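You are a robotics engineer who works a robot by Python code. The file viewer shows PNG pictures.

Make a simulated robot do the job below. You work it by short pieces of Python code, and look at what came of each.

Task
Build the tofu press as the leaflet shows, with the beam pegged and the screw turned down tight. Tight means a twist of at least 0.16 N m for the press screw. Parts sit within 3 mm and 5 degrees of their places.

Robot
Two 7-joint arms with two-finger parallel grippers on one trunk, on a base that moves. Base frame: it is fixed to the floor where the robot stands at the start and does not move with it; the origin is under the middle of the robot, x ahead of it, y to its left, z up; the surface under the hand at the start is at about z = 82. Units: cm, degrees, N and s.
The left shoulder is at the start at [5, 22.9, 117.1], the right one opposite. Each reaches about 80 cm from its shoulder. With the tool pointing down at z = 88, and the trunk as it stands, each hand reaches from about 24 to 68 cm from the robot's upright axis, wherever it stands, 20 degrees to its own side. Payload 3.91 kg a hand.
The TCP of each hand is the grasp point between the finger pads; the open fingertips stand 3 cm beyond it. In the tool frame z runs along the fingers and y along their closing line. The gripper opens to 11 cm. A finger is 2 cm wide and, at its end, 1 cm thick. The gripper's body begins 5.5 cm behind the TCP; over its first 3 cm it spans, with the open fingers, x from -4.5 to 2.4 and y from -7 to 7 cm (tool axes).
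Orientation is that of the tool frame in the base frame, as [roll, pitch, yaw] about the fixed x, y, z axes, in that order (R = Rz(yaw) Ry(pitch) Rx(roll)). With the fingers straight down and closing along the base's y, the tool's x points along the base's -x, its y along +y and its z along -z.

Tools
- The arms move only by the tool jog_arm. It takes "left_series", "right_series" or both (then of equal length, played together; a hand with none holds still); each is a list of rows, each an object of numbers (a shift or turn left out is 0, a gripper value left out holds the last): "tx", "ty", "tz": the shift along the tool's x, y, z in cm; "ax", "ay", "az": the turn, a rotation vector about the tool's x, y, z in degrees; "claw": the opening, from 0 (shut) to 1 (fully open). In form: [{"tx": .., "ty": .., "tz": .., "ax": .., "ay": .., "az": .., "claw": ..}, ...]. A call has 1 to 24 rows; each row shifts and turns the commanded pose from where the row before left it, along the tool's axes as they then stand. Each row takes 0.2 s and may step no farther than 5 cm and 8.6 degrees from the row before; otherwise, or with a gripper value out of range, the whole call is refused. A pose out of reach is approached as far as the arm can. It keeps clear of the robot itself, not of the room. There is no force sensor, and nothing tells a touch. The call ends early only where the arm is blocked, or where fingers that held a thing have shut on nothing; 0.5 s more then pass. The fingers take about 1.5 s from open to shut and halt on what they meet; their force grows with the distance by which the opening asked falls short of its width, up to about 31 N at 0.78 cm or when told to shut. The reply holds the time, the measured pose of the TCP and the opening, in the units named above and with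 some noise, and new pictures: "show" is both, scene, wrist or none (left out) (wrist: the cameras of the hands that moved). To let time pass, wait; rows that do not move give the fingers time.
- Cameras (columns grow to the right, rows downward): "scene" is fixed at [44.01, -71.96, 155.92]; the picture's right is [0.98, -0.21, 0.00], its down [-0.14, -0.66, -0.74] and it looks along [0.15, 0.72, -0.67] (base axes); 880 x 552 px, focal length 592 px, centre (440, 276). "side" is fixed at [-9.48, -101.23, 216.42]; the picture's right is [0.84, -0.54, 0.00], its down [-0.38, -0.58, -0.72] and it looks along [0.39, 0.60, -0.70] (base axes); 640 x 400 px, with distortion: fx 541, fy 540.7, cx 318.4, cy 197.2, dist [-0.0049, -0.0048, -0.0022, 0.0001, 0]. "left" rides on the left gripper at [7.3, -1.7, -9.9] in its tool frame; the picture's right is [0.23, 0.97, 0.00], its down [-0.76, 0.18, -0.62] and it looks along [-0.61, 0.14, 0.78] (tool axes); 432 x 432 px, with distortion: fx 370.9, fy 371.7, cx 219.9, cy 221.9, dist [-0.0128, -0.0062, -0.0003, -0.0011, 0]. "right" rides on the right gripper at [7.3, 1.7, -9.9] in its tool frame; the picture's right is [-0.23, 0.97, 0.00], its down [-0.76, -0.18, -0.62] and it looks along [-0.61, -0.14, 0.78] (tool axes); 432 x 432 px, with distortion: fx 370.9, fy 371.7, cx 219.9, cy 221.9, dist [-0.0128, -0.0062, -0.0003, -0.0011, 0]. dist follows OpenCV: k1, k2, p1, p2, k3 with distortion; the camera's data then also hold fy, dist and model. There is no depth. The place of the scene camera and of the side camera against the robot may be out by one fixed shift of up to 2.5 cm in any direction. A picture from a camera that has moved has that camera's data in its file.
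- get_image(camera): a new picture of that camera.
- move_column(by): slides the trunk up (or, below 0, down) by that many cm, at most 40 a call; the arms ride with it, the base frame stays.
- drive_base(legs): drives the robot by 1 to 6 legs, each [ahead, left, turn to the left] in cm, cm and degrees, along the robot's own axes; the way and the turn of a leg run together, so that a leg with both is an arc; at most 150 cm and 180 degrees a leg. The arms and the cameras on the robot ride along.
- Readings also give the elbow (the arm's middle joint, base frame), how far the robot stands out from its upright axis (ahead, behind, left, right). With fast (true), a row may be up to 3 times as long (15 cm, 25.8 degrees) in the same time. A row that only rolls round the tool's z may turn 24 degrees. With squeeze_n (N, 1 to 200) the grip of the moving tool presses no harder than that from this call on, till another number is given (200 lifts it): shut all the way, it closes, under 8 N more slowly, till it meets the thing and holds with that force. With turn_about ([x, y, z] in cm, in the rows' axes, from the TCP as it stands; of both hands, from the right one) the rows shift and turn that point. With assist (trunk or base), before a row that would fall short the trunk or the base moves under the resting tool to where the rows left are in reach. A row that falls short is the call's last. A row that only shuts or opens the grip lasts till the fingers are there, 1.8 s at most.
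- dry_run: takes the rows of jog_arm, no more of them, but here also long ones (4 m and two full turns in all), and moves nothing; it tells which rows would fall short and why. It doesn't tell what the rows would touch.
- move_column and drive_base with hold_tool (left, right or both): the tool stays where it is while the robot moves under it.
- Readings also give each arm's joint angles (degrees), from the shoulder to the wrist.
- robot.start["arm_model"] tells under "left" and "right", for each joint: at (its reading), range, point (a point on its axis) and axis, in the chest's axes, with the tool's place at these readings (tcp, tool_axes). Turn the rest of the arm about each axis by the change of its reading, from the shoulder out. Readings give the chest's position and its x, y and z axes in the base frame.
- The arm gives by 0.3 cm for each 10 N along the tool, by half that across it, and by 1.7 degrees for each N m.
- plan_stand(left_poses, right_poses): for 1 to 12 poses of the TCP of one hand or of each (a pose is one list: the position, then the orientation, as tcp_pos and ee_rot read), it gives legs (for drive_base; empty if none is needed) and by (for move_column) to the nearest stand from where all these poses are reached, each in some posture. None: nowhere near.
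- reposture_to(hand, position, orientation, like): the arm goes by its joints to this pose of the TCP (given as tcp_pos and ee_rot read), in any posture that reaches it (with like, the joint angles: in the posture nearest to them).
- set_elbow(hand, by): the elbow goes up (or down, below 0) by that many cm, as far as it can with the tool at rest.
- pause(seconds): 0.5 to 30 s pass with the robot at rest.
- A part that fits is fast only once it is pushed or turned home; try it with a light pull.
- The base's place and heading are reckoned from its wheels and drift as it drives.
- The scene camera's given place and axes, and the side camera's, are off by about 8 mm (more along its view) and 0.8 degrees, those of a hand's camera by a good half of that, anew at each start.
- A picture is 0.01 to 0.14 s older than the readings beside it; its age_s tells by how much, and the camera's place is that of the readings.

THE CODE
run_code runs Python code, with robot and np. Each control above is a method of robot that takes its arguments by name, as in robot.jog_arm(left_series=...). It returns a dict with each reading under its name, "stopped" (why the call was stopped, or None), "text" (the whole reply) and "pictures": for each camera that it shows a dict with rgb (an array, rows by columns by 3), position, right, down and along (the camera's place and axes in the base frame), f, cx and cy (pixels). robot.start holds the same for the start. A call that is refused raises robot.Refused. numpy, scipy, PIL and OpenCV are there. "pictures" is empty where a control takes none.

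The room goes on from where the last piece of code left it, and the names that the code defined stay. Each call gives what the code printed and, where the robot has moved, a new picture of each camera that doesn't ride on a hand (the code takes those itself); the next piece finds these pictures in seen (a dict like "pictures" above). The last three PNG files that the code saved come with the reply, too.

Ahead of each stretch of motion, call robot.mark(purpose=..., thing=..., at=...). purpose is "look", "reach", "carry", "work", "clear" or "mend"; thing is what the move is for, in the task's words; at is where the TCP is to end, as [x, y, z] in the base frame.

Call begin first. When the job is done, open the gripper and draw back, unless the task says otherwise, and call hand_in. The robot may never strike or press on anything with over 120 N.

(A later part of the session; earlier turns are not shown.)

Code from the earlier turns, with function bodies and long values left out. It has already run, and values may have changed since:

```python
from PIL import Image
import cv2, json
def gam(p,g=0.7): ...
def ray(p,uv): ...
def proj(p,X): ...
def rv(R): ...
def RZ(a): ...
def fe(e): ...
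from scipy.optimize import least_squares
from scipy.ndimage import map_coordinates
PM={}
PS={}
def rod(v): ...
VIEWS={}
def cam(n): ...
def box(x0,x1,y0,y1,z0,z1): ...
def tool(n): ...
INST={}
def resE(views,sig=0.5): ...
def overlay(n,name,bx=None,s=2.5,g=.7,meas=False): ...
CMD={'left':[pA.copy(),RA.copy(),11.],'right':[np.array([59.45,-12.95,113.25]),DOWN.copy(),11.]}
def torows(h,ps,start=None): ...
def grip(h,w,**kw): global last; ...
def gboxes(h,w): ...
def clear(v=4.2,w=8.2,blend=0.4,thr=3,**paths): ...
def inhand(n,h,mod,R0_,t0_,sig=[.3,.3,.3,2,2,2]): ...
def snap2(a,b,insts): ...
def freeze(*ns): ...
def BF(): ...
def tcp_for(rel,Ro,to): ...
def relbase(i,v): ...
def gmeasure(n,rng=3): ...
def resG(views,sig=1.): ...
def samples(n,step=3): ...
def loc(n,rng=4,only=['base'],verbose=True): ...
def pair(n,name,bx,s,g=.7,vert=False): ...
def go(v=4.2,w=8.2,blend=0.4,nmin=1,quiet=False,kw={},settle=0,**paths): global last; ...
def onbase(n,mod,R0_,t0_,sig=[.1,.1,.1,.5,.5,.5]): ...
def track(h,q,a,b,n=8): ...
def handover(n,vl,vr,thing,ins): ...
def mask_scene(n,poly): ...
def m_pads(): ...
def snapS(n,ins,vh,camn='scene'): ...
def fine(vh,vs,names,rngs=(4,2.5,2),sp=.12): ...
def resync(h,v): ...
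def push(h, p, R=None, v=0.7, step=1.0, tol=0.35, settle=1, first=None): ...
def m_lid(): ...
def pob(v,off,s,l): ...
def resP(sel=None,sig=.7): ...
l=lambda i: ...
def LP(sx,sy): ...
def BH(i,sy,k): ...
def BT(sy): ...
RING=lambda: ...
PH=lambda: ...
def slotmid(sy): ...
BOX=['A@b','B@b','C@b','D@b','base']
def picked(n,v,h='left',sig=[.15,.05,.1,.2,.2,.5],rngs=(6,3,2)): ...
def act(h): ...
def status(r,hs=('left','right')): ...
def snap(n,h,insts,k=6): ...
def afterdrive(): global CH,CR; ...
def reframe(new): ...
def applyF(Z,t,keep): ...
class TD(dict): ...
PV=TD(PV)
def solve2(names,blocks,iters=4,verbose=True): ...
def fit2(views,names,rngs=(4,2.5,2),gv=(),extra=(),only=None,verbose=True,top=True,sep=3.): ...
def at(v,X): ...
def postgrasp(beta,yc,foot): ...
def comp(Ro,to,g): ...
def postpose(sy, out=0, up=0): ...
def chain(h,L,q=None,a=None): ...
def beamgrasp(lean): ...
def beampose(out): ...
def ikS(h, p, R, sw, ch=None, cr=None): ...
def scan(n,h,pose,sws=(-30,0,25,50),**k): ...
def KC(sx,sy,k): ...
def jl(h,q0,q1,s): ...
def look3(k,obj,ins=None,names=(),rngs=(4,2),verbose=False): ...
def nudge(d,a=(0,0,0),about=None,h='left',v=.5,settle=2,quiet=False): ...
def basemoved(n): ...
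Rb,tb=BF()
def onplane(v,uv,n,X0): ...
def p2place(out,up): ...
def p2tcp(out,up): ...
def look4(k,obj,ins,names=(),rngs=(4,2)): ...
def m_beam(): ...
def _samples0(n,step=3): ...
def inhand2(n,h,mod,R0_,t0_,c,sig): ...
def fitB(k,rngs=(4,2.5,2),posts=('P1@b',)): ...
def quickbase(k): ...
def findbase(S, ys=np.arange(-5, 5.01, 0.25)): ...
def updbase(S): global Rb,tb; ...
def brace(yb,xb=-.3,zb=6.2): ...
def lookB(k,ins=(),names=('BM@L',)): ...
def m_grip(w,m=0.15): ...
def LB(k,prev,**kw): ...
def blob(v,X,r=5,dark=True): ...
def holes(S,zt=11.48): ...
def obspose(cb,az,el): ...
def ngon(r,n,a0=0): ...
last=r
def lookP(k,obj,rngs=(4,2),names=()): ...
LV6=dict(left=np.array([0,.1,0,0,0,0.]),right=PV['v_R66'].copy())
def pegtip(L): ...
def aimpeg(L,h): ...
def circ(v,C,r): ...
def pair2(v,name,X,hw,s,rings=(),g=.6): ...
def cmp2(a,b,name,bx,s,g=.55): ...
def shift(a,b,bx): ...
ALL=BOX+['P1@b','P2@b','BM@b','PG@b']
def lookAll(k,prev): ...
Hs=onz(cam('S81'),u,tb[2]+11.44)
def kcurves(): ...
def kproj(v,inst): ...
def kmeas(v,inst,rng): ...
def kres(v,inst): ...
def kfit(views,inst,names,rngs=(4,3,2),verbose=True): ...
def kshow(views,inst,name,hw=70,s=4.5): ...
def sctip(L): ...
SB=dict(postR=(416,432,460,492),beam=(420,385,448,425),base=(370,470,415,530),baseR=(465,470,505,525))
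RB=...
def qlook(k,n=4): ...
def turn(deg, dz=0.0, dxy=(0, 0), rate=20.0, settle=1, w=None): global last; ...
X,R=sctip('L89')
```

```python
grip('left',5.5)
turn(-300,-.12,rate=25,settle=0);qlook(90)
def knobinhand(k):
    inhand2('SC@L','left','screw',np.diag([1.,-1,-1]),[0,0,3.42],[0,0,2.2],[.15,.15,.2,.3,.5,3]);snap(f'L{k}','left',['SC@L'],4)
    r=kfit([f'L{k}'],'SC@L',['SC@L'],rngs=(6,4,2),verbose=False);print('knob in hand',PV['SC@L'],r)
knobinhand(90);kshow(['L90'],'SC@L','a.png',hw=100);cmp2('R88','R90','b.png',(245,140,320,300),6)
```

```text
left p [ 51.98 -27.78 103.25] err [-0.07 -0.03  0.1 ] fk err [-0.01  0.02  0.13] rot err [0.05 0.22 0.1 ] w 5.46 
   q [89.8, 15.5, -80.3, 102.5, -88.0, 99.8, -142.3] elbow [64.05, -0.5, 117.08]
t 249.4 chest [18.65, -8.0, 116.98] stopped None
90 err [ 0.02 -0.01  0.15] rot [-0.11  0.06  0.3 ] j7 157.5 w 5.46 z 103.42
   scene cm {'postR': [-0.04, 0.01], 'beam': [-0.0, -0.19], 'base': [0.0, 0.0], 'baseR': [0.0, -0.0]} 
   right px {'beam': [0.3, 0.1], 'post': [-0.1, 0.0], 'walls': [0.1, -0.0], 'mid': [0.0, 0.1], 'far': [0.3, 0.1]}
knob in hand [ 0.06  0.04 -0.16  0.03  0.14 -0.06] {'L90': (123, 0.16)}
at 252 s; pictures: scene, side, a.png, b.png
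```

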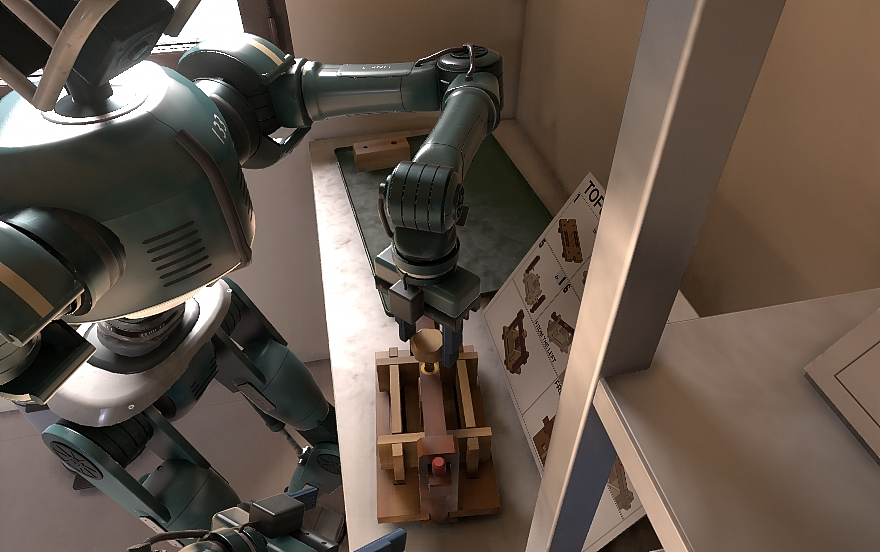

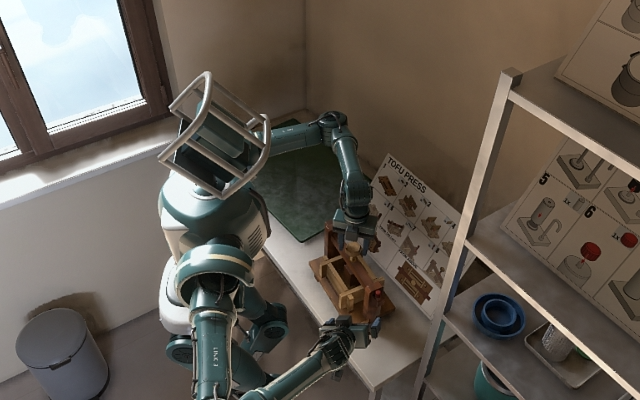

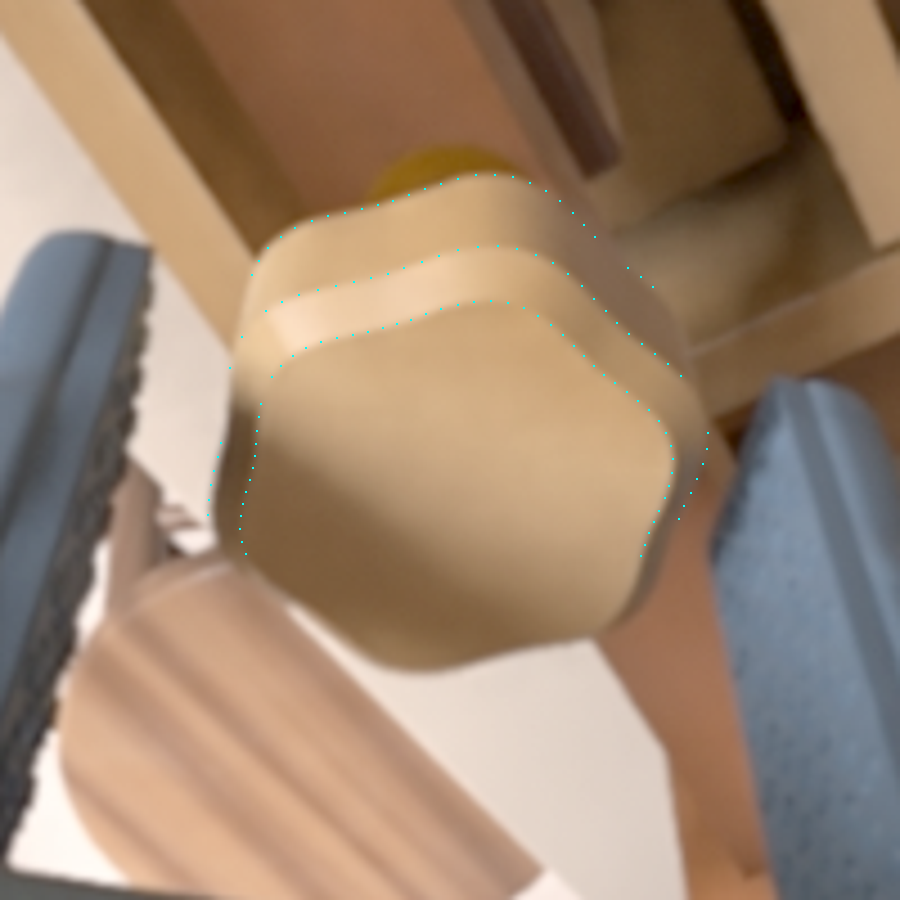

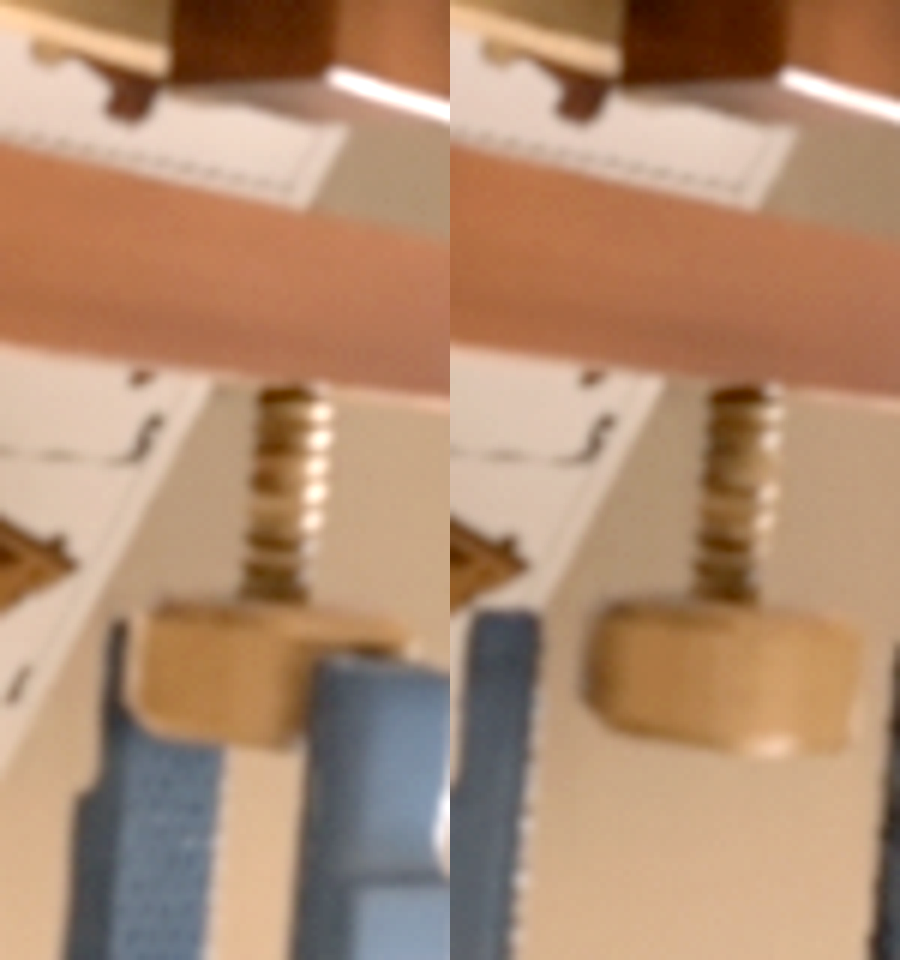

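```python
def twist(): return np.degrees(rv(fe(last['left_ee_rot'])@CMD['left'][1].T))[2]
for i in range(3):
    grip('left',0)
    turn(300,.667+(.03 if i==0 else 0),(.02,0) if i==0 else (0,0),rate=24,settle=0);qlook(91+2*i)
    b=shift('S84',f'S{91+2*i}',SB['base'])
    if abs(twist())>.6 or b is None or abs(b[0]).max()>1: print('check');break
    if i<2:
        grip('left',5.5);turn(-300,-.04 if i==0 else 0,rate=25,settle=0);knobinhand(92+2*i)
        if abs(PV['SC@L'][:2]).max()>.2 or abs(PV['SC@L'][5])>4: print('check knob');break
cmp2('R90',f'R{91+2*i}','b.png',(245,140,320,300),6)
```

```text
left p [ 51.91 -27.69 103.26] err [-0.14  0.06 -0.01] fk err [-0.01 -0.    0.09] rot err [-0.03  0.13  0.3 ] w 4.04 
   q [95.3, 16.2, -86.1, 102.6, -83.9, 94.3, 157.5] elbow [63.91, -0.11, 120.19]
t 253.5 chest [18.67, -8.01, 116.82] stopped None
91 err [-0.05  0.09  0.2 ] rot [-0.29 -0.15 -0.  ] j7 -142.0 w 4.04 z 102.77
   scene cm {'postR': [-0.18, 0.04], 'beam': [-0.04, -0.85], 'base': [0.0, 0.0], 'baseR': [-0.0, -0.02]} 
   right px {'beam': [1.4, 0.3], 'post': [1.5, -0.0], 'walls': [0.2, -0.0], 'mid': [-0.0, 0.3], 'far': [-0.1, 0.1]}
left p [ 51.97 -27.86 102.55] err [-0.1  -0.11 -0.03] fk err [-0.08 -0.02  0.21] rot err [ 0.22 -0.16  0.1 ] w 5.52 
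   q [89.6, 15.4, -81.0, 102.7, -88.6, 99.3, -142.1] elbow [63.77, -0.69, 117.16]
t 257.5 chest [18.67, -8.01, 116.82] stopped None
knob in hand [ 0.08  0.03 -0.08  0.07  0.15 -0.77] {'L92': (121, 0.17)}
left p [ 52.15 -27.73 102.75] err [0.08 0.02 0.13] fk err [-0.03  0.06  0.15] rot err [-0.13 -0.22  0.2 ] w 4.01 
   q [94.6, 16.3, -86.4, 103.0, -84.8, 94.0, 157.6] elbow [64.07, -0.3, 119.59]
t 261.5 chest [18.67, -8.01, 116.84] stopped None
93 err [0.   0.04 0.16] rot [-0.11 -0.01 -0.1 ] j7 -142.5 w 4.01 z 102.11
   scene cm {'postR': [-0.11, 0.02], 'beam': [0.0, -0.86], 'base': [0.0, 0.0], 'baseR': [-0.01, -0.02]} 
   right px {'beam': [1.1, 0.1], 'post': [0.7, -0.0], 'walls': [0.2, 0.0], 'mid': [0.1, 0.2], 'far': [0.4, 0.1]}
left p [ 52.04 -27.63 101.91] err [-0.03  0.12 -0.04] fk err [-0.05  0.05  0.05] rot err [-0.09 -0.11 -0.4 ] w 5.54 
   q [89.3, 15.9, -82.1, 103.2, -89.1, 97.9, -142.6] elbow [64.08, -0.8, 116.87]
t 265.3 chest [18.66, -8.01, 116.84] stopped None
knob in hand [ 0.1   0.02 -0.1  -0.04  0.43 -0.36] {'L94': (124, 0.13)}
left p [ 52.06 -27.76 101.95] err [-0.01 -0.01  0.  ] fk err [-0.02  0.01 -0.1 ] rot err [-0.03  0.13  0.1 ] w 4.07 
   q [92.4, 16.3, -85.7, 103.1, -86.7, 94.4, 157.5] elbow [64.02, -0.29, 118.48]
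t 269.4 chest [18.6, -8.07, 117.22] stopped None
95 err [-0.08  0.08 -0.07] rot [-0.3  -0.05 -0.1 ] j7 -142.3 w 4.07 z 101.22
   scene cm {'postR': [-0.14, 0.08], 'beam': [-0.03, -0.93], 'base': [0.0, 0.0], 'baseR': [-0.0, -0.02]} 
   right px {'beam': [1.5, 0.4], 'post': [1.7, -0.1], 'walls': [0.2, 0.0], 'mid': [0.0, 0.3], 'far': [0.3, 0.1]}
at 273 s; pictures: scene, side, b.png
```

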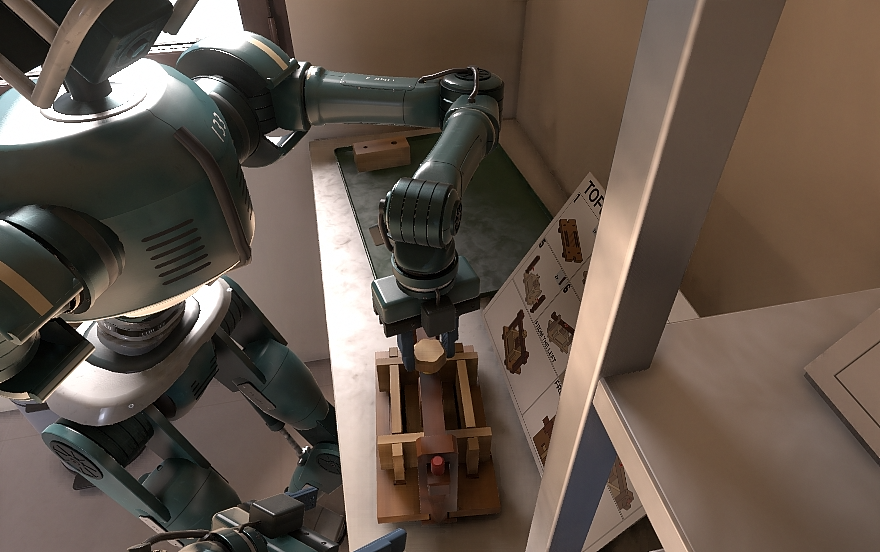

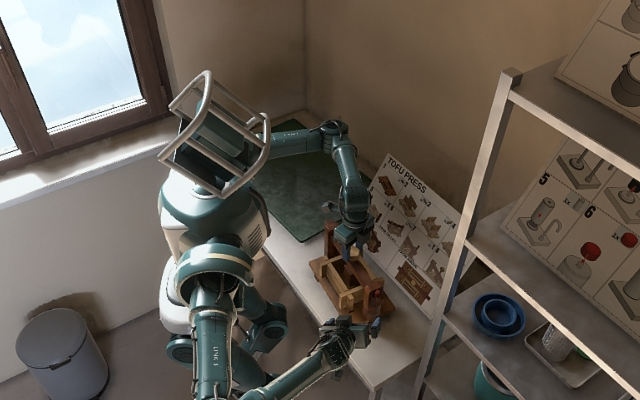

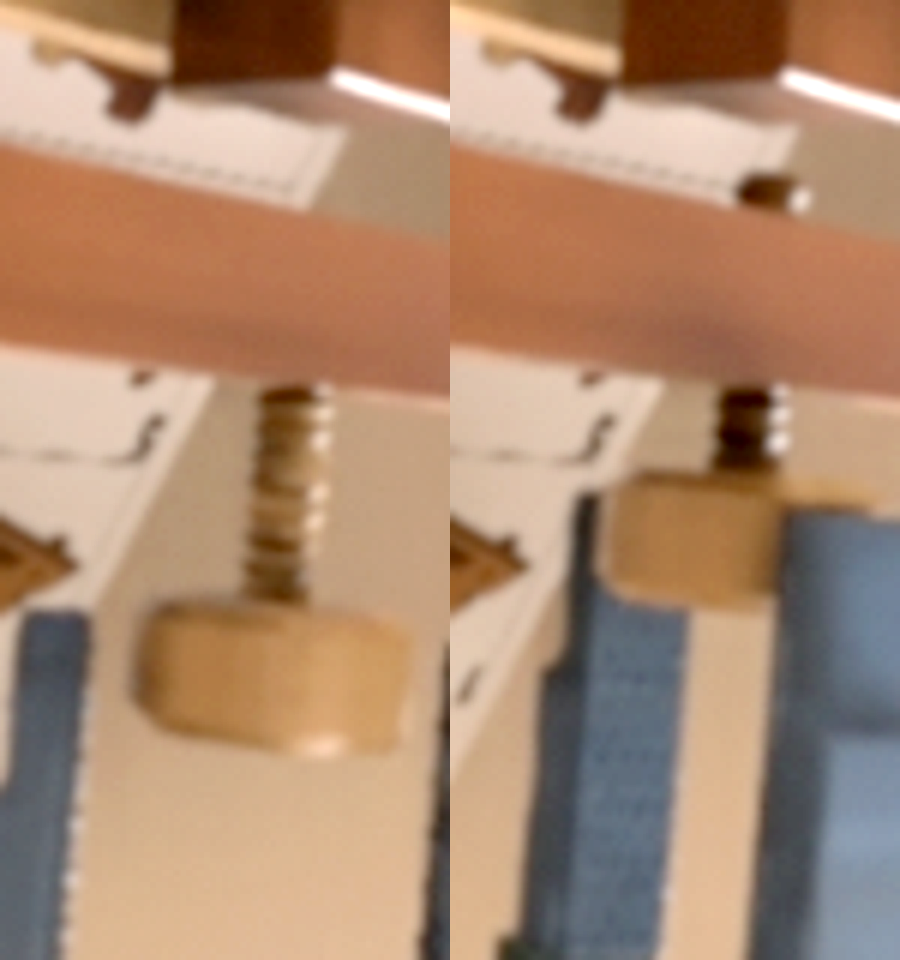

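```python
grip('left',5.5);turn(-300,-.05,(.06,-.02),rate=25,settle=0);knobinhand(96)
grip('left',0);turn(300,.667,rate=24,settle=0);qlook(97)
grip('left',5.5);turn(-300,0,rate=25,settle=0);knobinhand(98);qlook(98,8)
PV['v_R98']=PV['v_R84'].copy();PS['v_R98']=np.array([.15,.15,.15,.2,.2,.2]);PM['v_R98']=PV['v_R84'].copy();fit2(['R98'],['v_R98'],rngs=(4,2),top=False,only=BOX,verbose=False)
pair2('R98','a.png',Hs-[0,0,1.5],(40,55),8,[(Hs-[0,0,4.24],.6),(Hs-[0,0,3.87],.5),(Hs+[0,0,.68],.6)])
```

```text
left p [ 52.09 -27.62 101.38] err [0.02 0.13 0.1 ] fk err [-0.07  0.11 -0.12] rot err [-0.21 -0.03 -0.1 ] w 5.44 
   q [89.0, 16.2, -83.3, 103.7, -89.8, 96.6, -142.3] elbow [63.94, -0.26, 116.83]
t 273.5 chest [18.6, -8.07, 117.22] stopped None
knob in hand [ 0.15 -0.11 -0.07  0.09  0.07 -0.39] {'L96': (124, 0.21)}
left p [ 52.08 -27.97 101.36] err [-0.05 -0.19  0.03] fk err [-0.1  -0.02 -0.03] rot err [ 0.02 -0.09 -0.  ] w 4.05 
   q [91.1, 16.0, -85.3, 103.1, -88.1, 95.0, 157.6] elbow [64.0, -0.43, 117.87]
t 277.6 chest [18.55, -8.08, 117.11] stopped None
97 err [-0.05 -0.   -0.06] rot [-0.12  0.09 -0.2 ] j7 -142.8 w 4.05 z 100.6
   scene cm {'postR': [-0.09, 0.06], 'beam': [0.04, -0.99], 'base': [0.0, 0.0], 'baseR': [-0.0, -0.02]} 
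   right px {'beam': [1.0, 0.2], 'post': [0.6, -0.1], 'walls': [0.1, 0.0], 'mid': [0.0, 0.2], 'far': [0.1, 0.1]}
left p [ 52.16 -27.73 100.65] err [ 0.03  0.05 -0.02] fk err [-0.05 -0.   -0.06] rot err [-0.12  0.09 -0.2 ] w 5.56 
   q [88.7, 16.1, -84.0, 103.2, -90.0, 95.9, -142.9] elbow [63.9, -0.55, 116.69]
t 281.5 chest [18.55, -8.08, 117.1] stopped None
knob in hand [ 0.1  -0.   -0.04  0.11  0.22 -0.14] {'L98': (126, 0.17)}
98 err [-0.08  0.05  0.09] rot [-0.2  -0.14  0.2 ] j7 157.8 w 5.56 z 100.76
   scene cm {'postR': [-0.09, 0.02], 'beam': [0.03, -0.98], 'base': [0.0, 0.0], 'baseR': [0.0, -0.02]} 
   right px {'beam': [0.8, 0.1], 'post': [0.2, -0.0], 'walls': [0.1, -0.1], 'mid': [-0.0, 0.1], 'far': [-0.1, 0.0]}
at 285 s; pictures: scene, side, a.png
```

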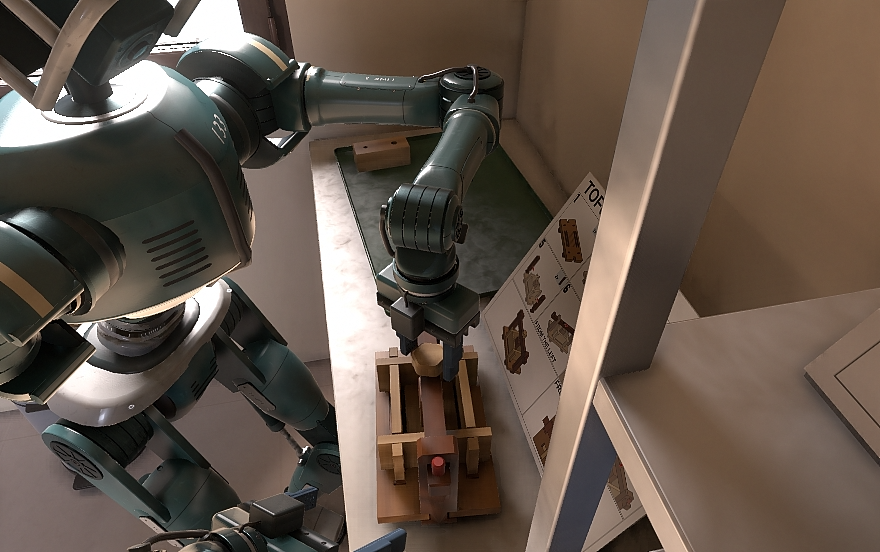

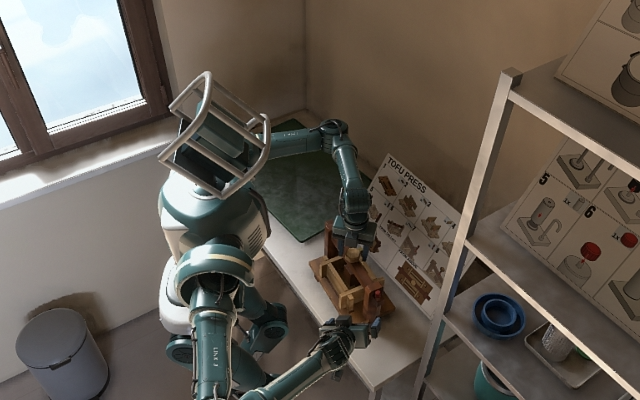

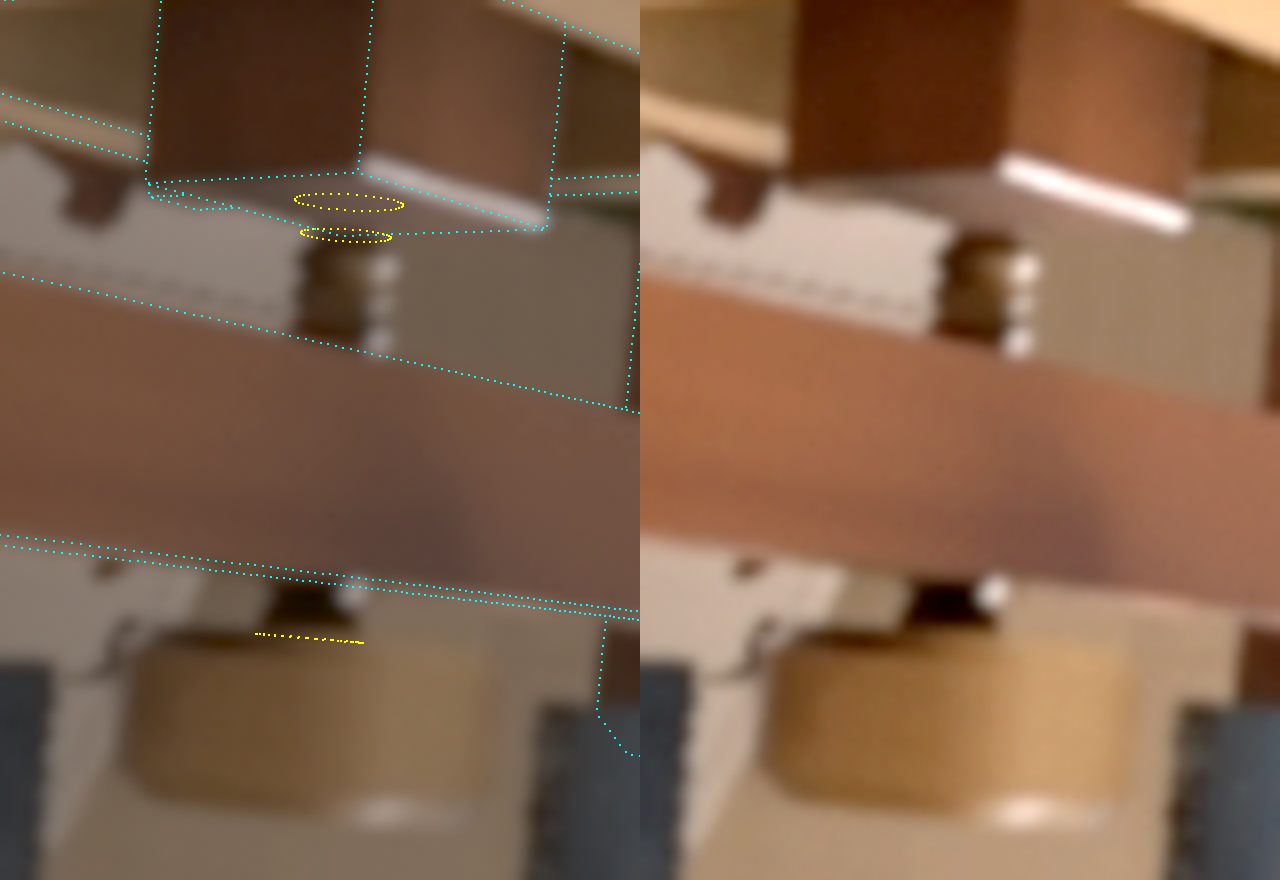

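```python
del SB['beam']
grip('left',0);turn(135,.30,(.05,0),rate=20,settle=1);qlook(99);tot=135
def baserot(k): return basemoved(f'S{k}')
for k in range(100,106):
    if twist()>.4: break
    turn(20,.03 if tot<160 else .01,rate=10,settle=1);tot+=20;print('total',tot);qlook(k)
    b=shift('S84',f'S{k}',SB['base'])
    if b is None or abs(b[0]).max()>.7: print('base moved');break
cmp2('R98',f'R{k}' if f'R{k}' in VIEWS else f'R{k-1}','b.png',(245,130,330,250),7)
```

```text
left p [ 52.14 -27.81 100.77] err [ 0.01 -0.03  0.1 ] fk err [-0.05  0.03  0.09] rot err [-0.04 -0.01 -0.1 ] w 4.02 
   q [89.9, 16.2, -85.0, 103.4, -89.3, 95.1, 157.5] elbow [64.01, -0.4, 117.16]
t 285.6 chest [18.57, -7.96, 116.98] stopped None
99 err [-0.04  0.04  0.2 ] rot [-0.19 -0.02  0.3 ] j7 22.7 w 4.02 z 100.56
   scene cm {'postR': [-0.89, -0.1], 'base': [0.35, -0.07], 'baseR': [0.21, -1.05]} 
   right px {'beam': [-0.7, -0.9], 'post': None, 'walls': [-6.5, 2.3], 'mid': [14.6, 0.7], 'far': [-21.7, -2.0]}
total 155
100 err [-0.03 -0.    0.23] rot [-0.1  -0.07  0.6 ] j7 2.9 w 4.02 z 100.56
   scene cm {'postR': [-0.42, -0.43], 'base': [-1.3, 1.26], 'baseR': [0.33, -0.7]} 
   right px {'beam': [-1.4, -1.7], 'post': [-2.9, 2.0], 'walls': None, 'mid': [44.6, -34.6], 'far': None}
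base moved
at 289 s; pictures: scene, side, b.png
```

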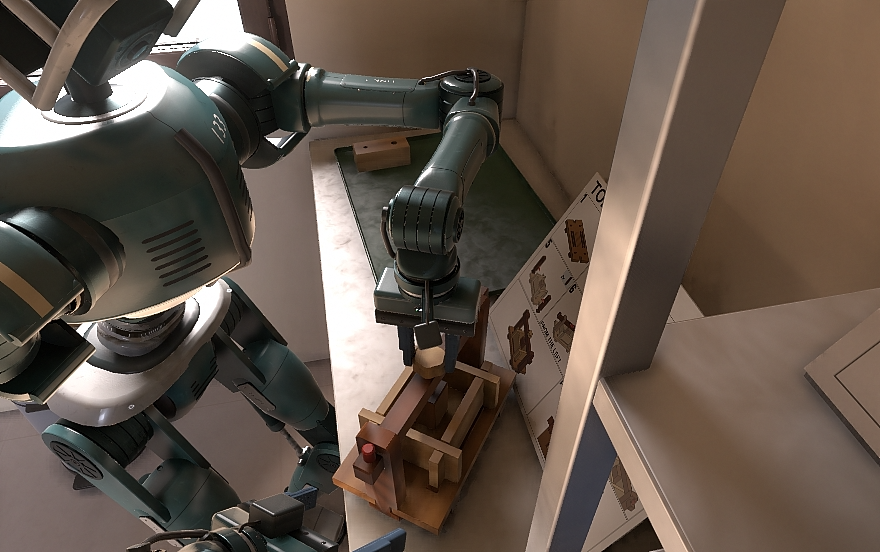

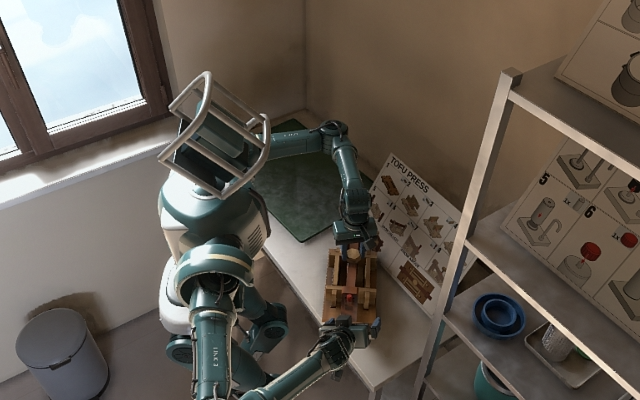

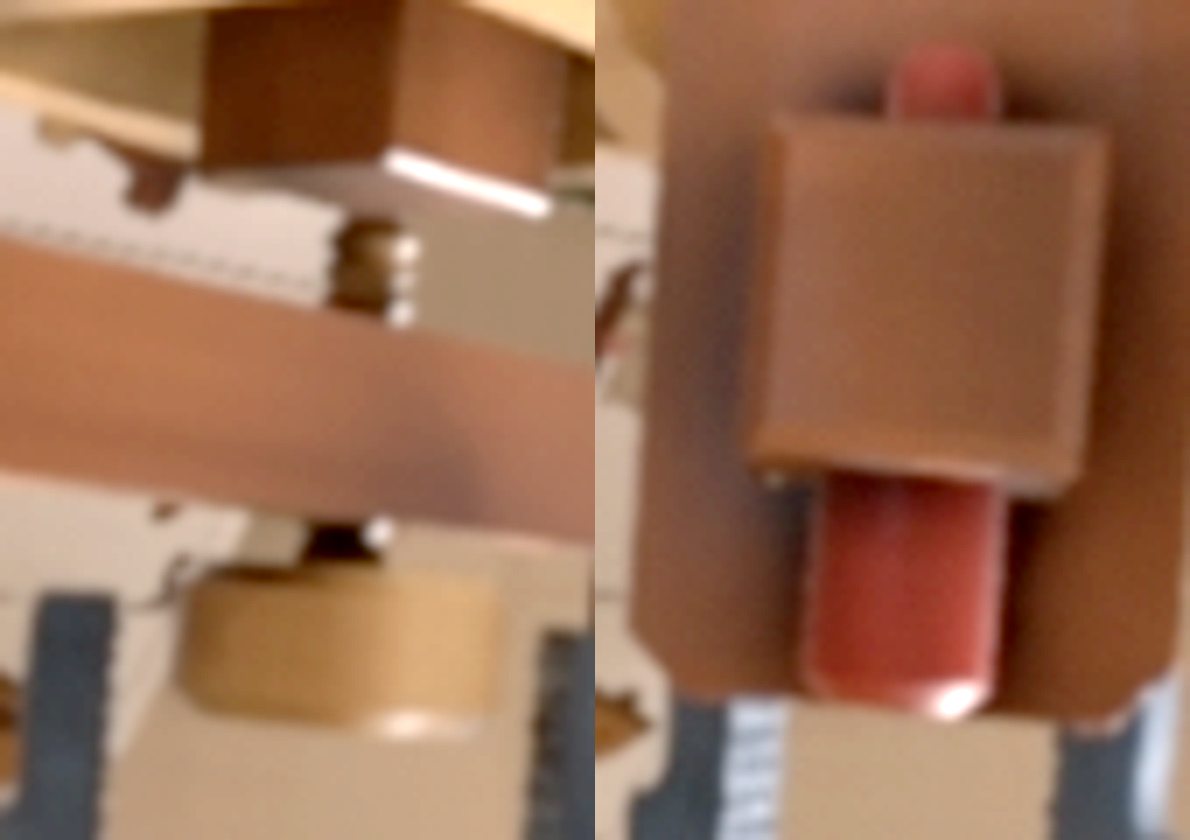

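```python
def findyaw(S,yaws):
    b0=PV['base'].copy();img=VIEWS[S]['p']['rgb'].astype(float);sc=[]
    f=lambda Q:np.stack([map_coordinates(img[...,ch],[Q[:,1],Q[:,0]],order=1,mode='nearest') for ch in range(3)],-1)
    for y in yaws:
        PV['base'][3]=y;a,u,d=_samples0(S,4);nr=np.c_[-d[:,1],d[:,0]];sc.append(np.minimum(np.linalg.norm(f(u+nr*1.5)-f(u-nr*1.5),axis=1),60).mean())
    PV['base'][3]=yaws[int(np.argmax(sc))]
    for i in range(3): PV['base']=PV['base']+basemoved(S)
    r=PV['base'].copy();PV['base']=b0;return r
BASE1=PV['base'].copy()
snap2('L101','R101',ALL);snap('S101','scene',ALL,10)
for S in('S99','S101'): VIEWS[S]['extra']=[([box(*b) for b in gboxes('left',4)],*tool('L101'))]
b99=findyaw('S99',np.arange(-30,-6,1.));b101=findyaw('S101',np.arange(-50,-25,1.));print(BASE1,b99,b101)
PV['base']=b101.copy();PM['base']=b101.copy();Rb,tb=BF()
pair('S101','a.png',(320,270,560,552),2.9);overlay('R101','b.png',s=2.3)
A=[gam(VIEWS[n]['p'],.8)[160:545,460:720] for n in('S98','S99','S101')];Image.fromarray(np.hstack(A)).resize((780*2,385*2),Image.LANCZOS).save('c.png')
```

```text
[ 52.29 -27.55  85.15  -7.06] [ 52.36 -27.6   85.15 -18.73] [ 52.33 -27.62  85.15 -38.49]
at 289 s; pictures: a.png, b.png, c.png
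```

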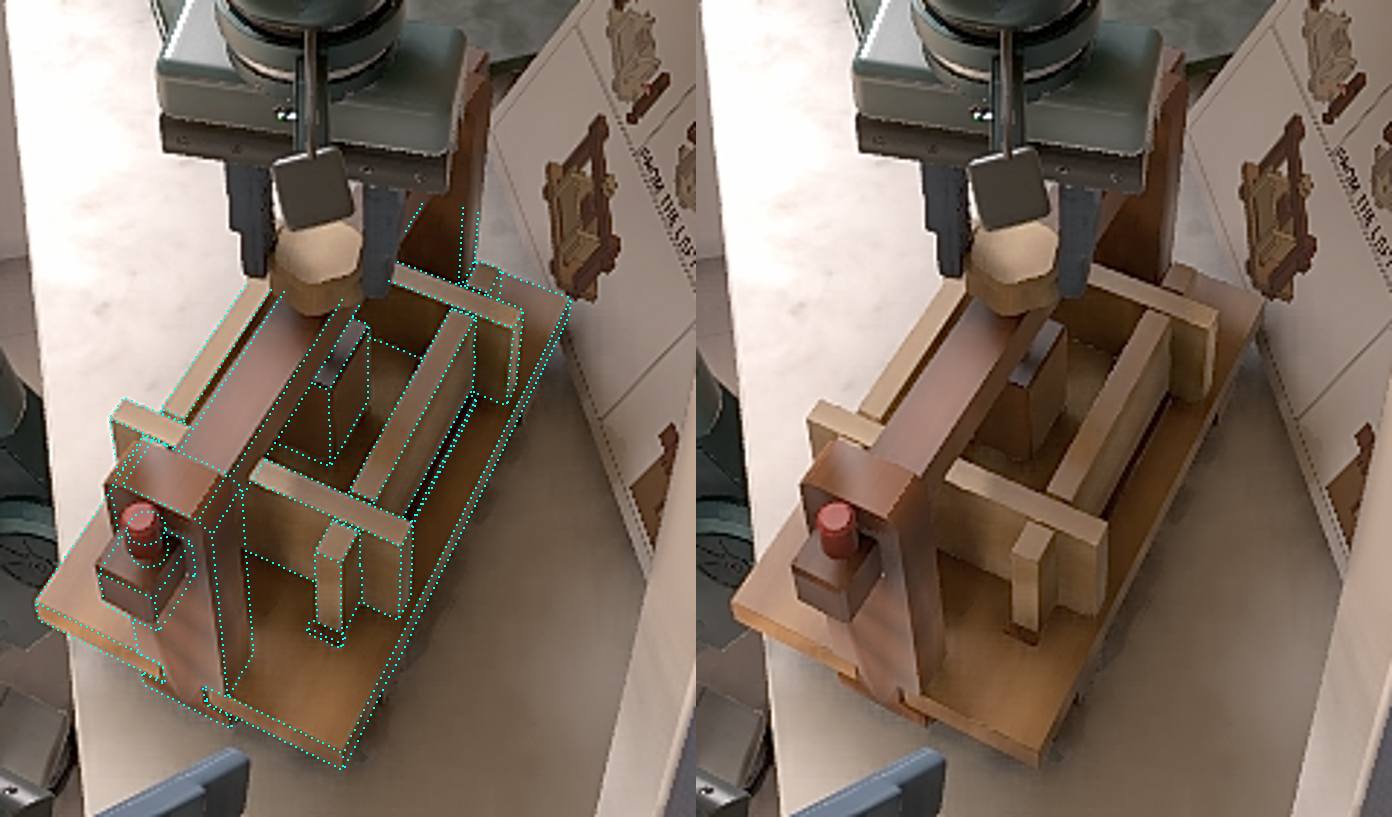

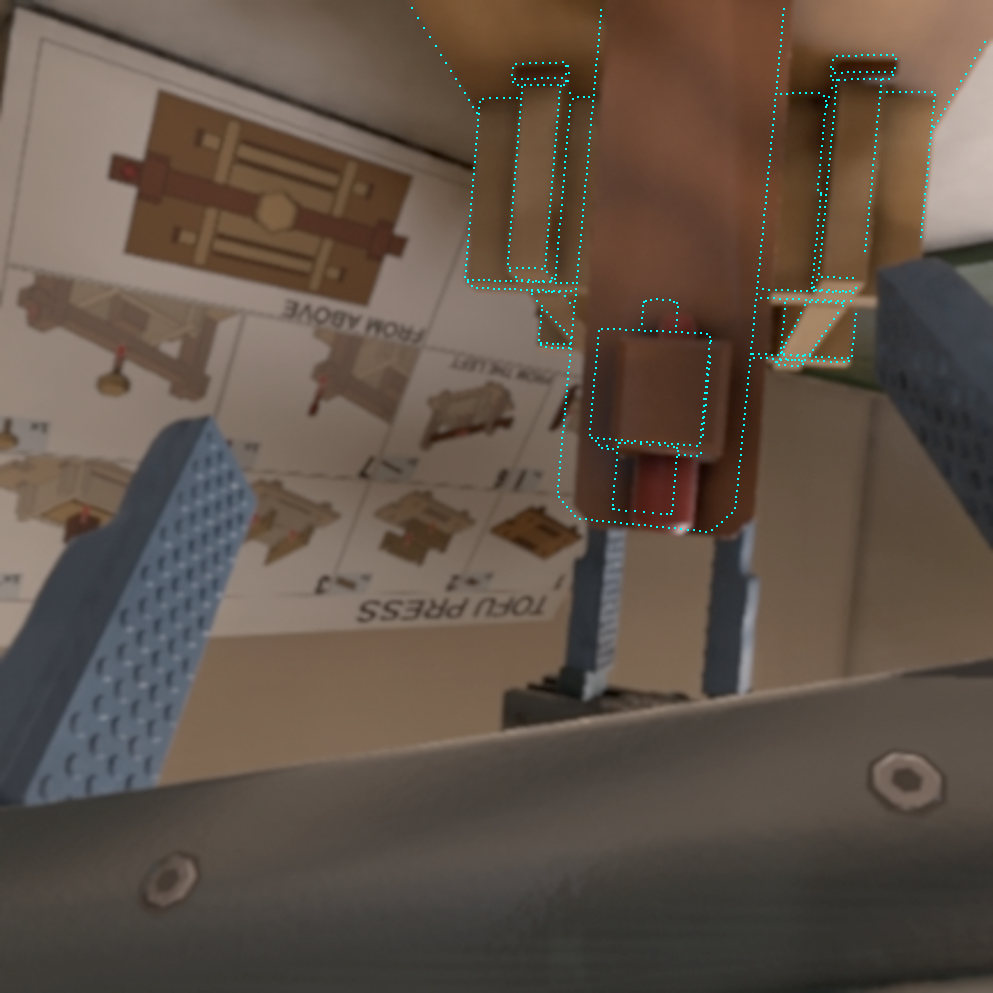

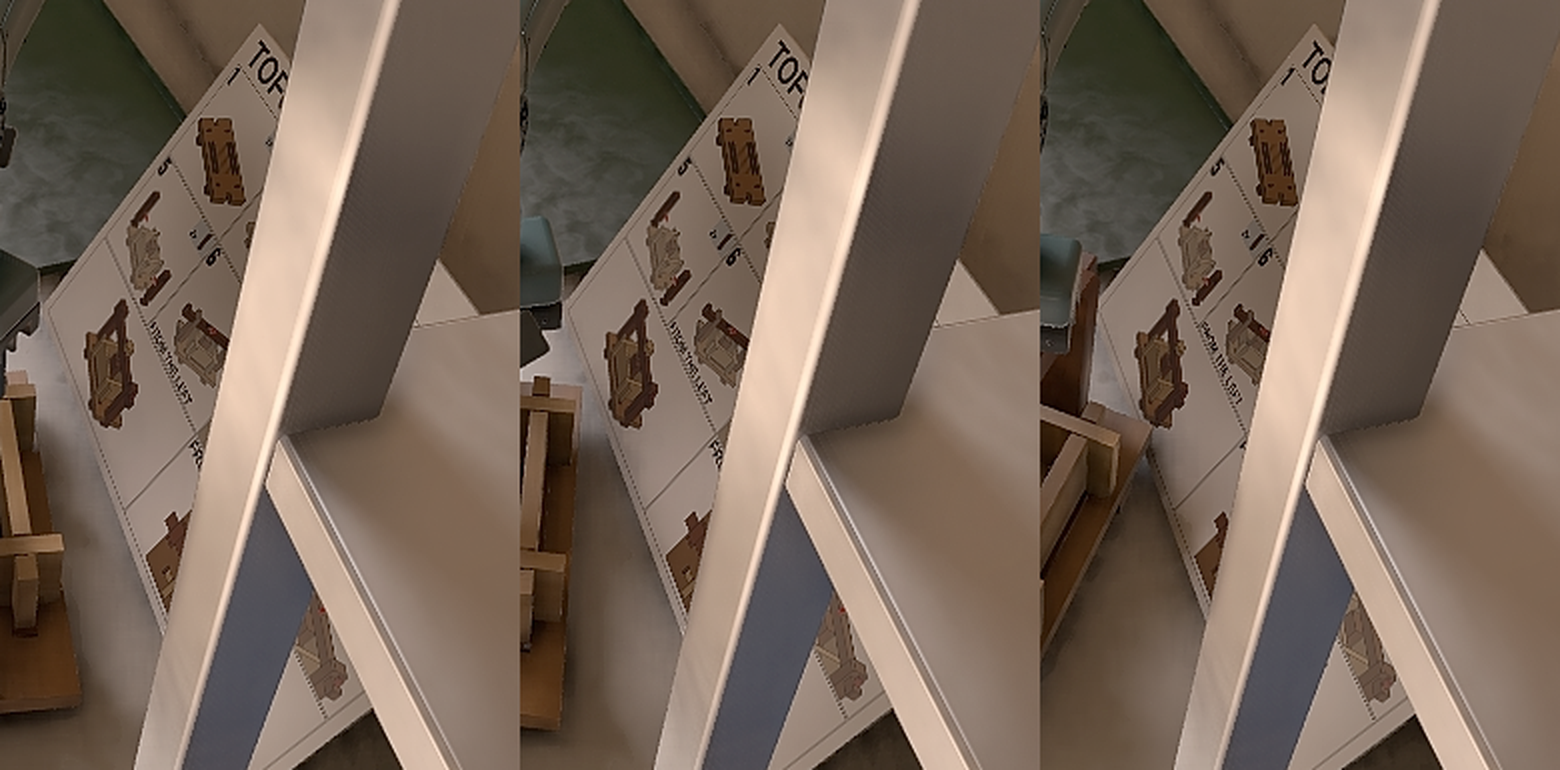

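```python
def fitAll(k,cams='LRS',rngs=(8,4,2.5,2)):
    vs=[f'{c}{k}' for c in cams]
    for c,h in(('L','left'),('R','right')):
        if c in cams: n=f'v_{c}{k}';PV[n]=LV6[h].copy();PM[n]=LV6[h].copy();PS[n]=np.array([.2,.2,.2,.15,.15,.2])
    nv=[f'v_{c}{k}' for c in cams if c!='S']
    fit2(vs,nv,rngs=(5,3,2),top=False,only=BOX,verbose=False)
    PS['P1@b']=PS['P2@b']=np.array([.15,.2,.15,2,2,1.5]);PS['BM@b']=np.array([.3,.3,.3,.5,1.5,2])
    fit2(vs,nv+['P1@b','P2@b','BM@b'],rngs=rngs,top=False,only=BOX+['P1@b','P2@b','BM@b'],verbose=False)
    for n in('P1@b','P2@b','BM@b'): print(n,relbase(n,vs[-1]))
    print({n:round(float(np.median(abs(resE([n],1))))*1.48,2) for n in vs},[PV[n] for n in nv])
def pegpose(v): R,t=INST['BM@b'][1](v);return R,t+R@[13.9,0,1.2]
INST['PG@b']=('peg',pegpose)
SV={n:PV[n].copy() for n in('P1@b','P2@b','BM@b')}
PV['BM@b'][5]-=1.;PV['BM@b'][2]+=.1;PV['P2@b'][4]-=1;PV['P1@b'][4]+=1
for n in('L101','R101','S101'): VIEWS[n]['insts']=ALL+['SC@L']
VIEWS['S101']['other']=lambda:tool('L101')
print(kfit(['L101'],'SC@L',['SC@L'],verbose=False),PV['SC@L'])
fitAll(101);R,t=INST['SC@L'][1]('L101');print('knob underside',Rb.T@(t-tb))
overlay('L101','a.png',s=2.3);overlay('R101','b.png',(190,0,432,320),s=3)
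PV['v_R99']=PV['v_R101'].copy();cmp2('R98','R99','c.png',(225,110,345,260),5.5)
```

```text
{'L101': (101, 0.33)} [ 0.08 -0.02 -0.11  0.03  0.05 -1.63]
P1@b (array([ 0.07, 11.94,  0.05]), array([-0.44,  1.68,  2.24]))
P2@b (array([ -0.08, -11.98,   0.05]), array([ 0.11, -0.95, -1.56]))
BM@b (array([-0.01, -0.01, 10.35]), array([ 0.32, -0.71, -1.36]))
{'L101': 0.31, 'R101': 0.42, 'S101': 0.28} [array([ 0.3 ,  0.26, -0.05, -0.06,  0.19,  0.47]), array([ 0.34, -0.07, -0.1 , -0.11,  0.05,  0.52])]
knob underside [-0.01  0.04 12.04]
at 289 s; pictures: a.png, b.png, c.png
```

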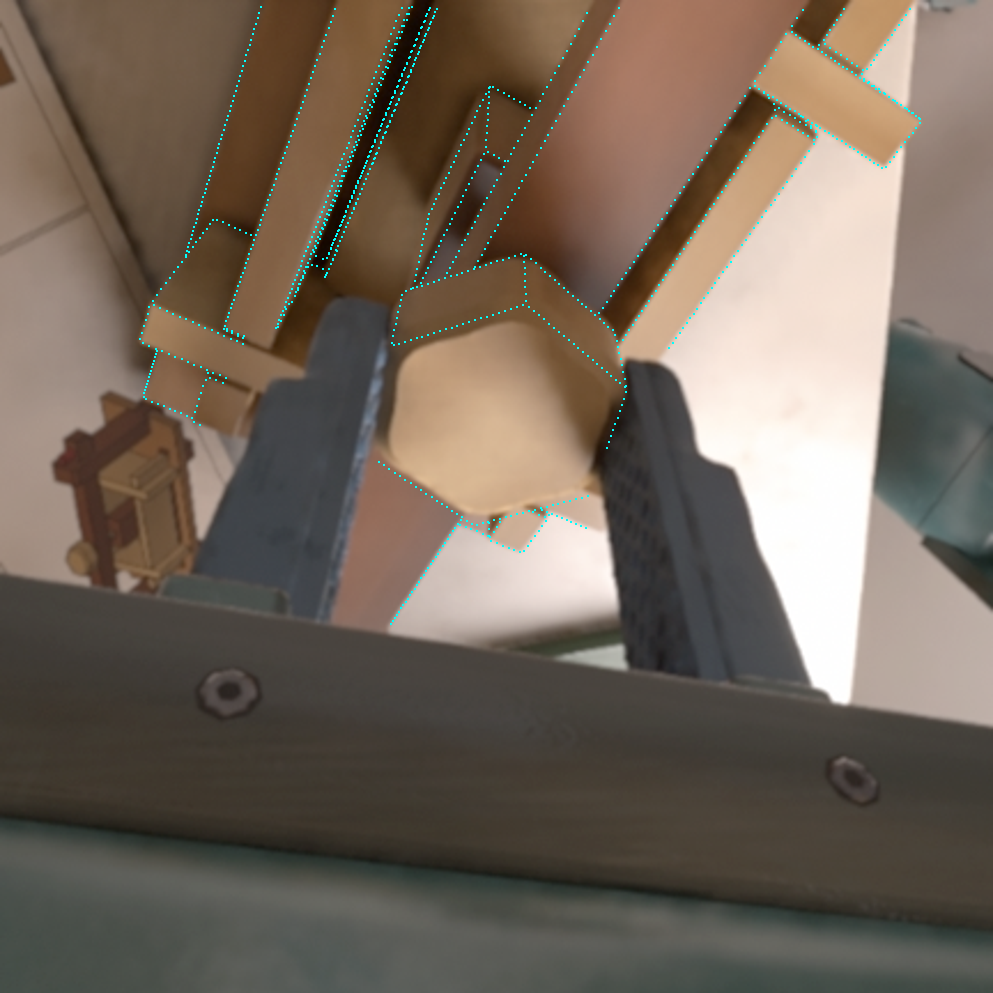

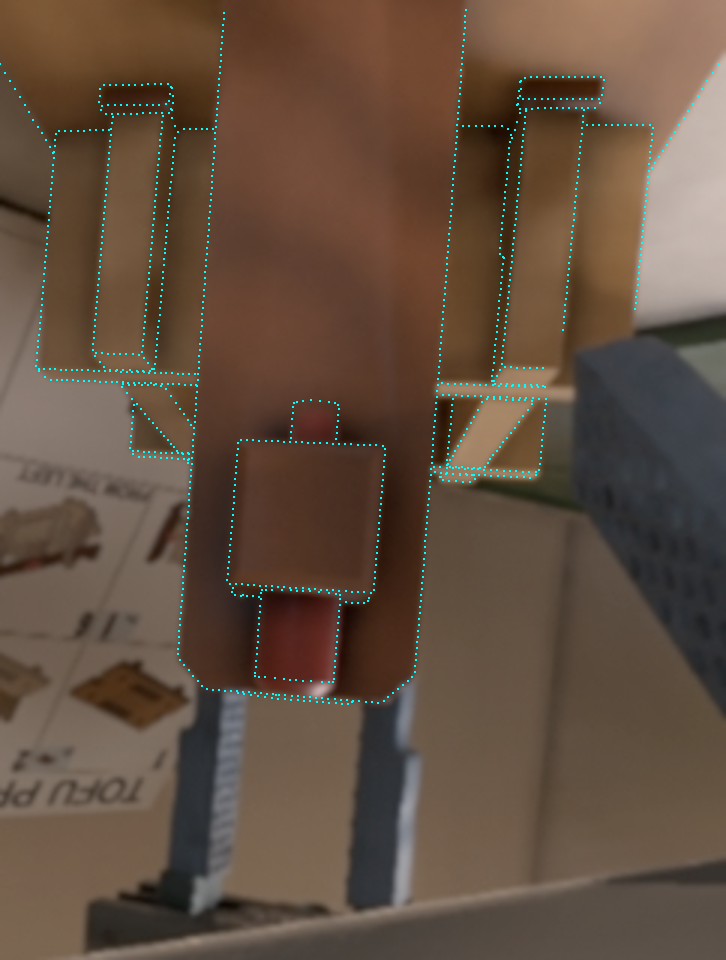

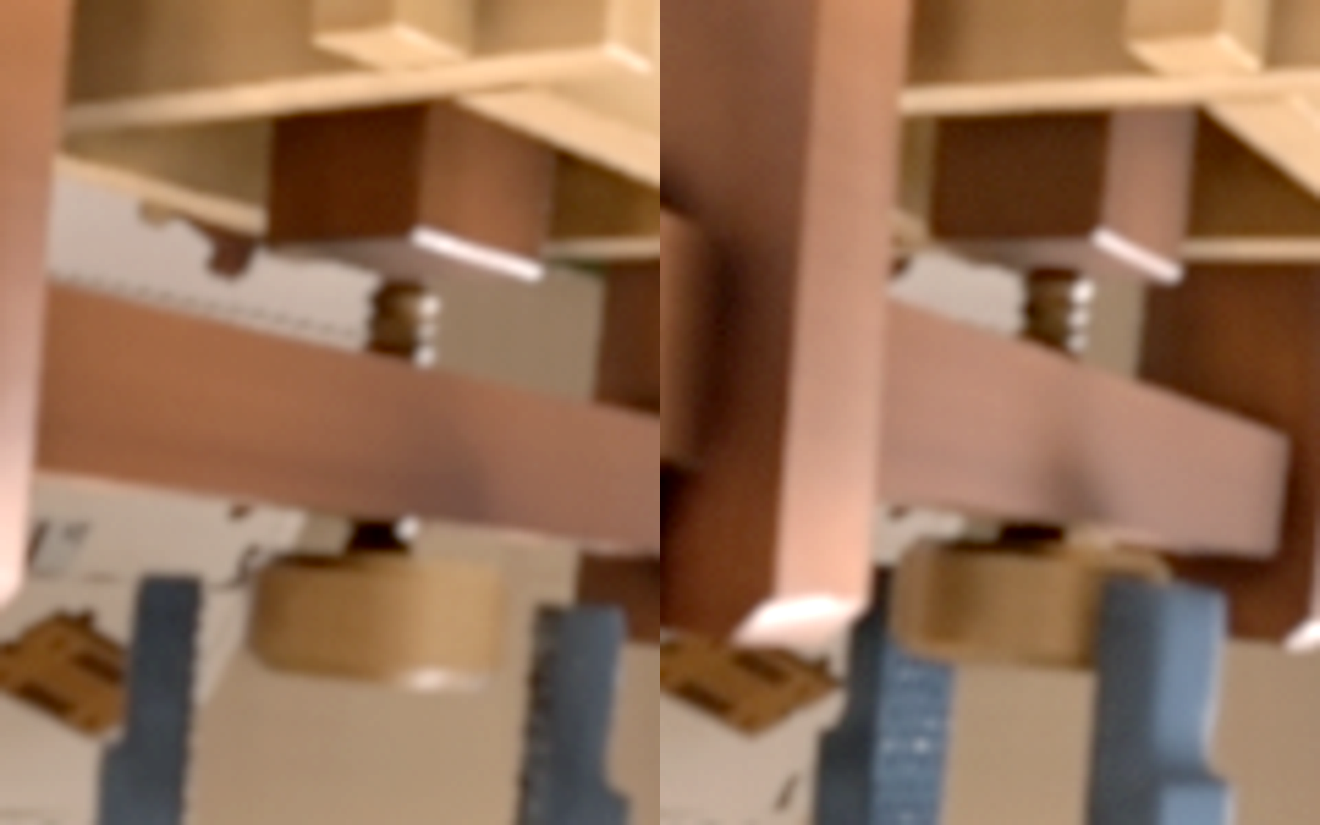

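```python
robot.mark(purpose='mend',thing='turn the press back to its place by the beam',at=(tb+Rb@[0,4.3,12.4]).tolist())
print(twist(),last['left_joint angles'])
grip('left',6.2);print(twist())
snap2('L102','R102',ALL);snap('S102','scene',ALL,10)
# wrist turn between the two hand pictures, from things that stand still (leaflet, table edge, robot's leg)
def camrot(a,b,mask):
    A,B=[cv2.GaussianBlur(VIEWS[n]['p']['rgb'].astype(np.float32).mean(2),(0,0),1.2) for n in(a,b)]
    hp=lambda I:(I-cv2.GaussianBlur(I,(0,0),6))/(cv2.GaussianBlur(I,(0,0),6)+20)
    A,B=hp(A),hp(B);g=np.hypot(*np.gradient(A));yy,xx=np.where(mask&(g>np.percentile(g[mask],70)));c=cam(a);uv=np.c_[xx,yy].astype(float)
    d=ray(c,uv);o=np.array(c['position']);t=(82.05-o[2])/d[:,2];n=np.array([-.866,0,.5]);tl=((np.array([65.8,0,82.5])-o)@n)/(d@n);t=np.where((tl>0)&(tl<t),tl,t);X=o+d*t[:,None];pt=tool(a)[1]
    def res(x):
        u=proj(c,(X-pt-x[:3])@rod(x[3:])+pt);return np.r_[(map_coordinates(B,[u[:,1],u[:,0]],order=1,mode='nearest')-A[yy,xx])/.02,x[:3]/.1,x[3:5]/.2]
    r=least_squares(res,np.zeros(6),loss='soft_l1',diff_step=None,x_scale=.1);return r.x
m=np.zeros((432,432),bool);m[5:245,3:55]=True;m[5:55,3:95]=True;m[185:245,55:72]=True;m[85:300,362:398]=True
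print('wrist moved',camrot('L101','L102',m))
VIEWS['S102']['extra']=[([box(*b) for b in gboxes('left',6.2)],*tool('L102'))];print(updbase('S102'));fitAll(102)
cmp2('L101','L102','a.png',(0,0,432,310),1.8)
```

```text
0.5991143395064426 [89.1, 16.2, -84.5, 103.2, -89.9, 95.4, 2.9]
left p [ 52.11 -27.87 100.39] err [-0.07 -0.08  0.05] fk err [-0.06  0.04  0.11] rot err [-0.2  -0.03 -0.3 ] w 6.22 
   q [89.0, 16.2, -84.6, 103.3, -90.0, 95.4, 2.2] elbow [64.11, -0.64, 116.67]
t 289.3 chest [18.57, -7.96, 116.98] stopped None
-0.3007876400321878
wrist moved [ 0.01  0.01 -0.15  0.07  0.05 -0.78]
[-0.   -0.   -0.   -0.03]
P1@b (array([ 0.06, 11.95,  0.05]), array([-0.44,  1.63,  3.18]))
P2@b (array([ -0.08, -11.97,  -0.  ]), array([ 0.15,  0.19, -1.07]))
BM@b (array([-0.01, -0.02, 10.29]), array([ 0.24, -0.21, -0.41]))
{'L102': 0.28, 'R102': 0.42, 'S102': 0.29} [array([ 0.28,  0.27, -0.04, -0.04,  0.19,  0.47]), array([ 0.37, -0.08, -0.09, -0.14,  0.06,  0.53])]
at 289 s; pictures: scene, side, a.png
```

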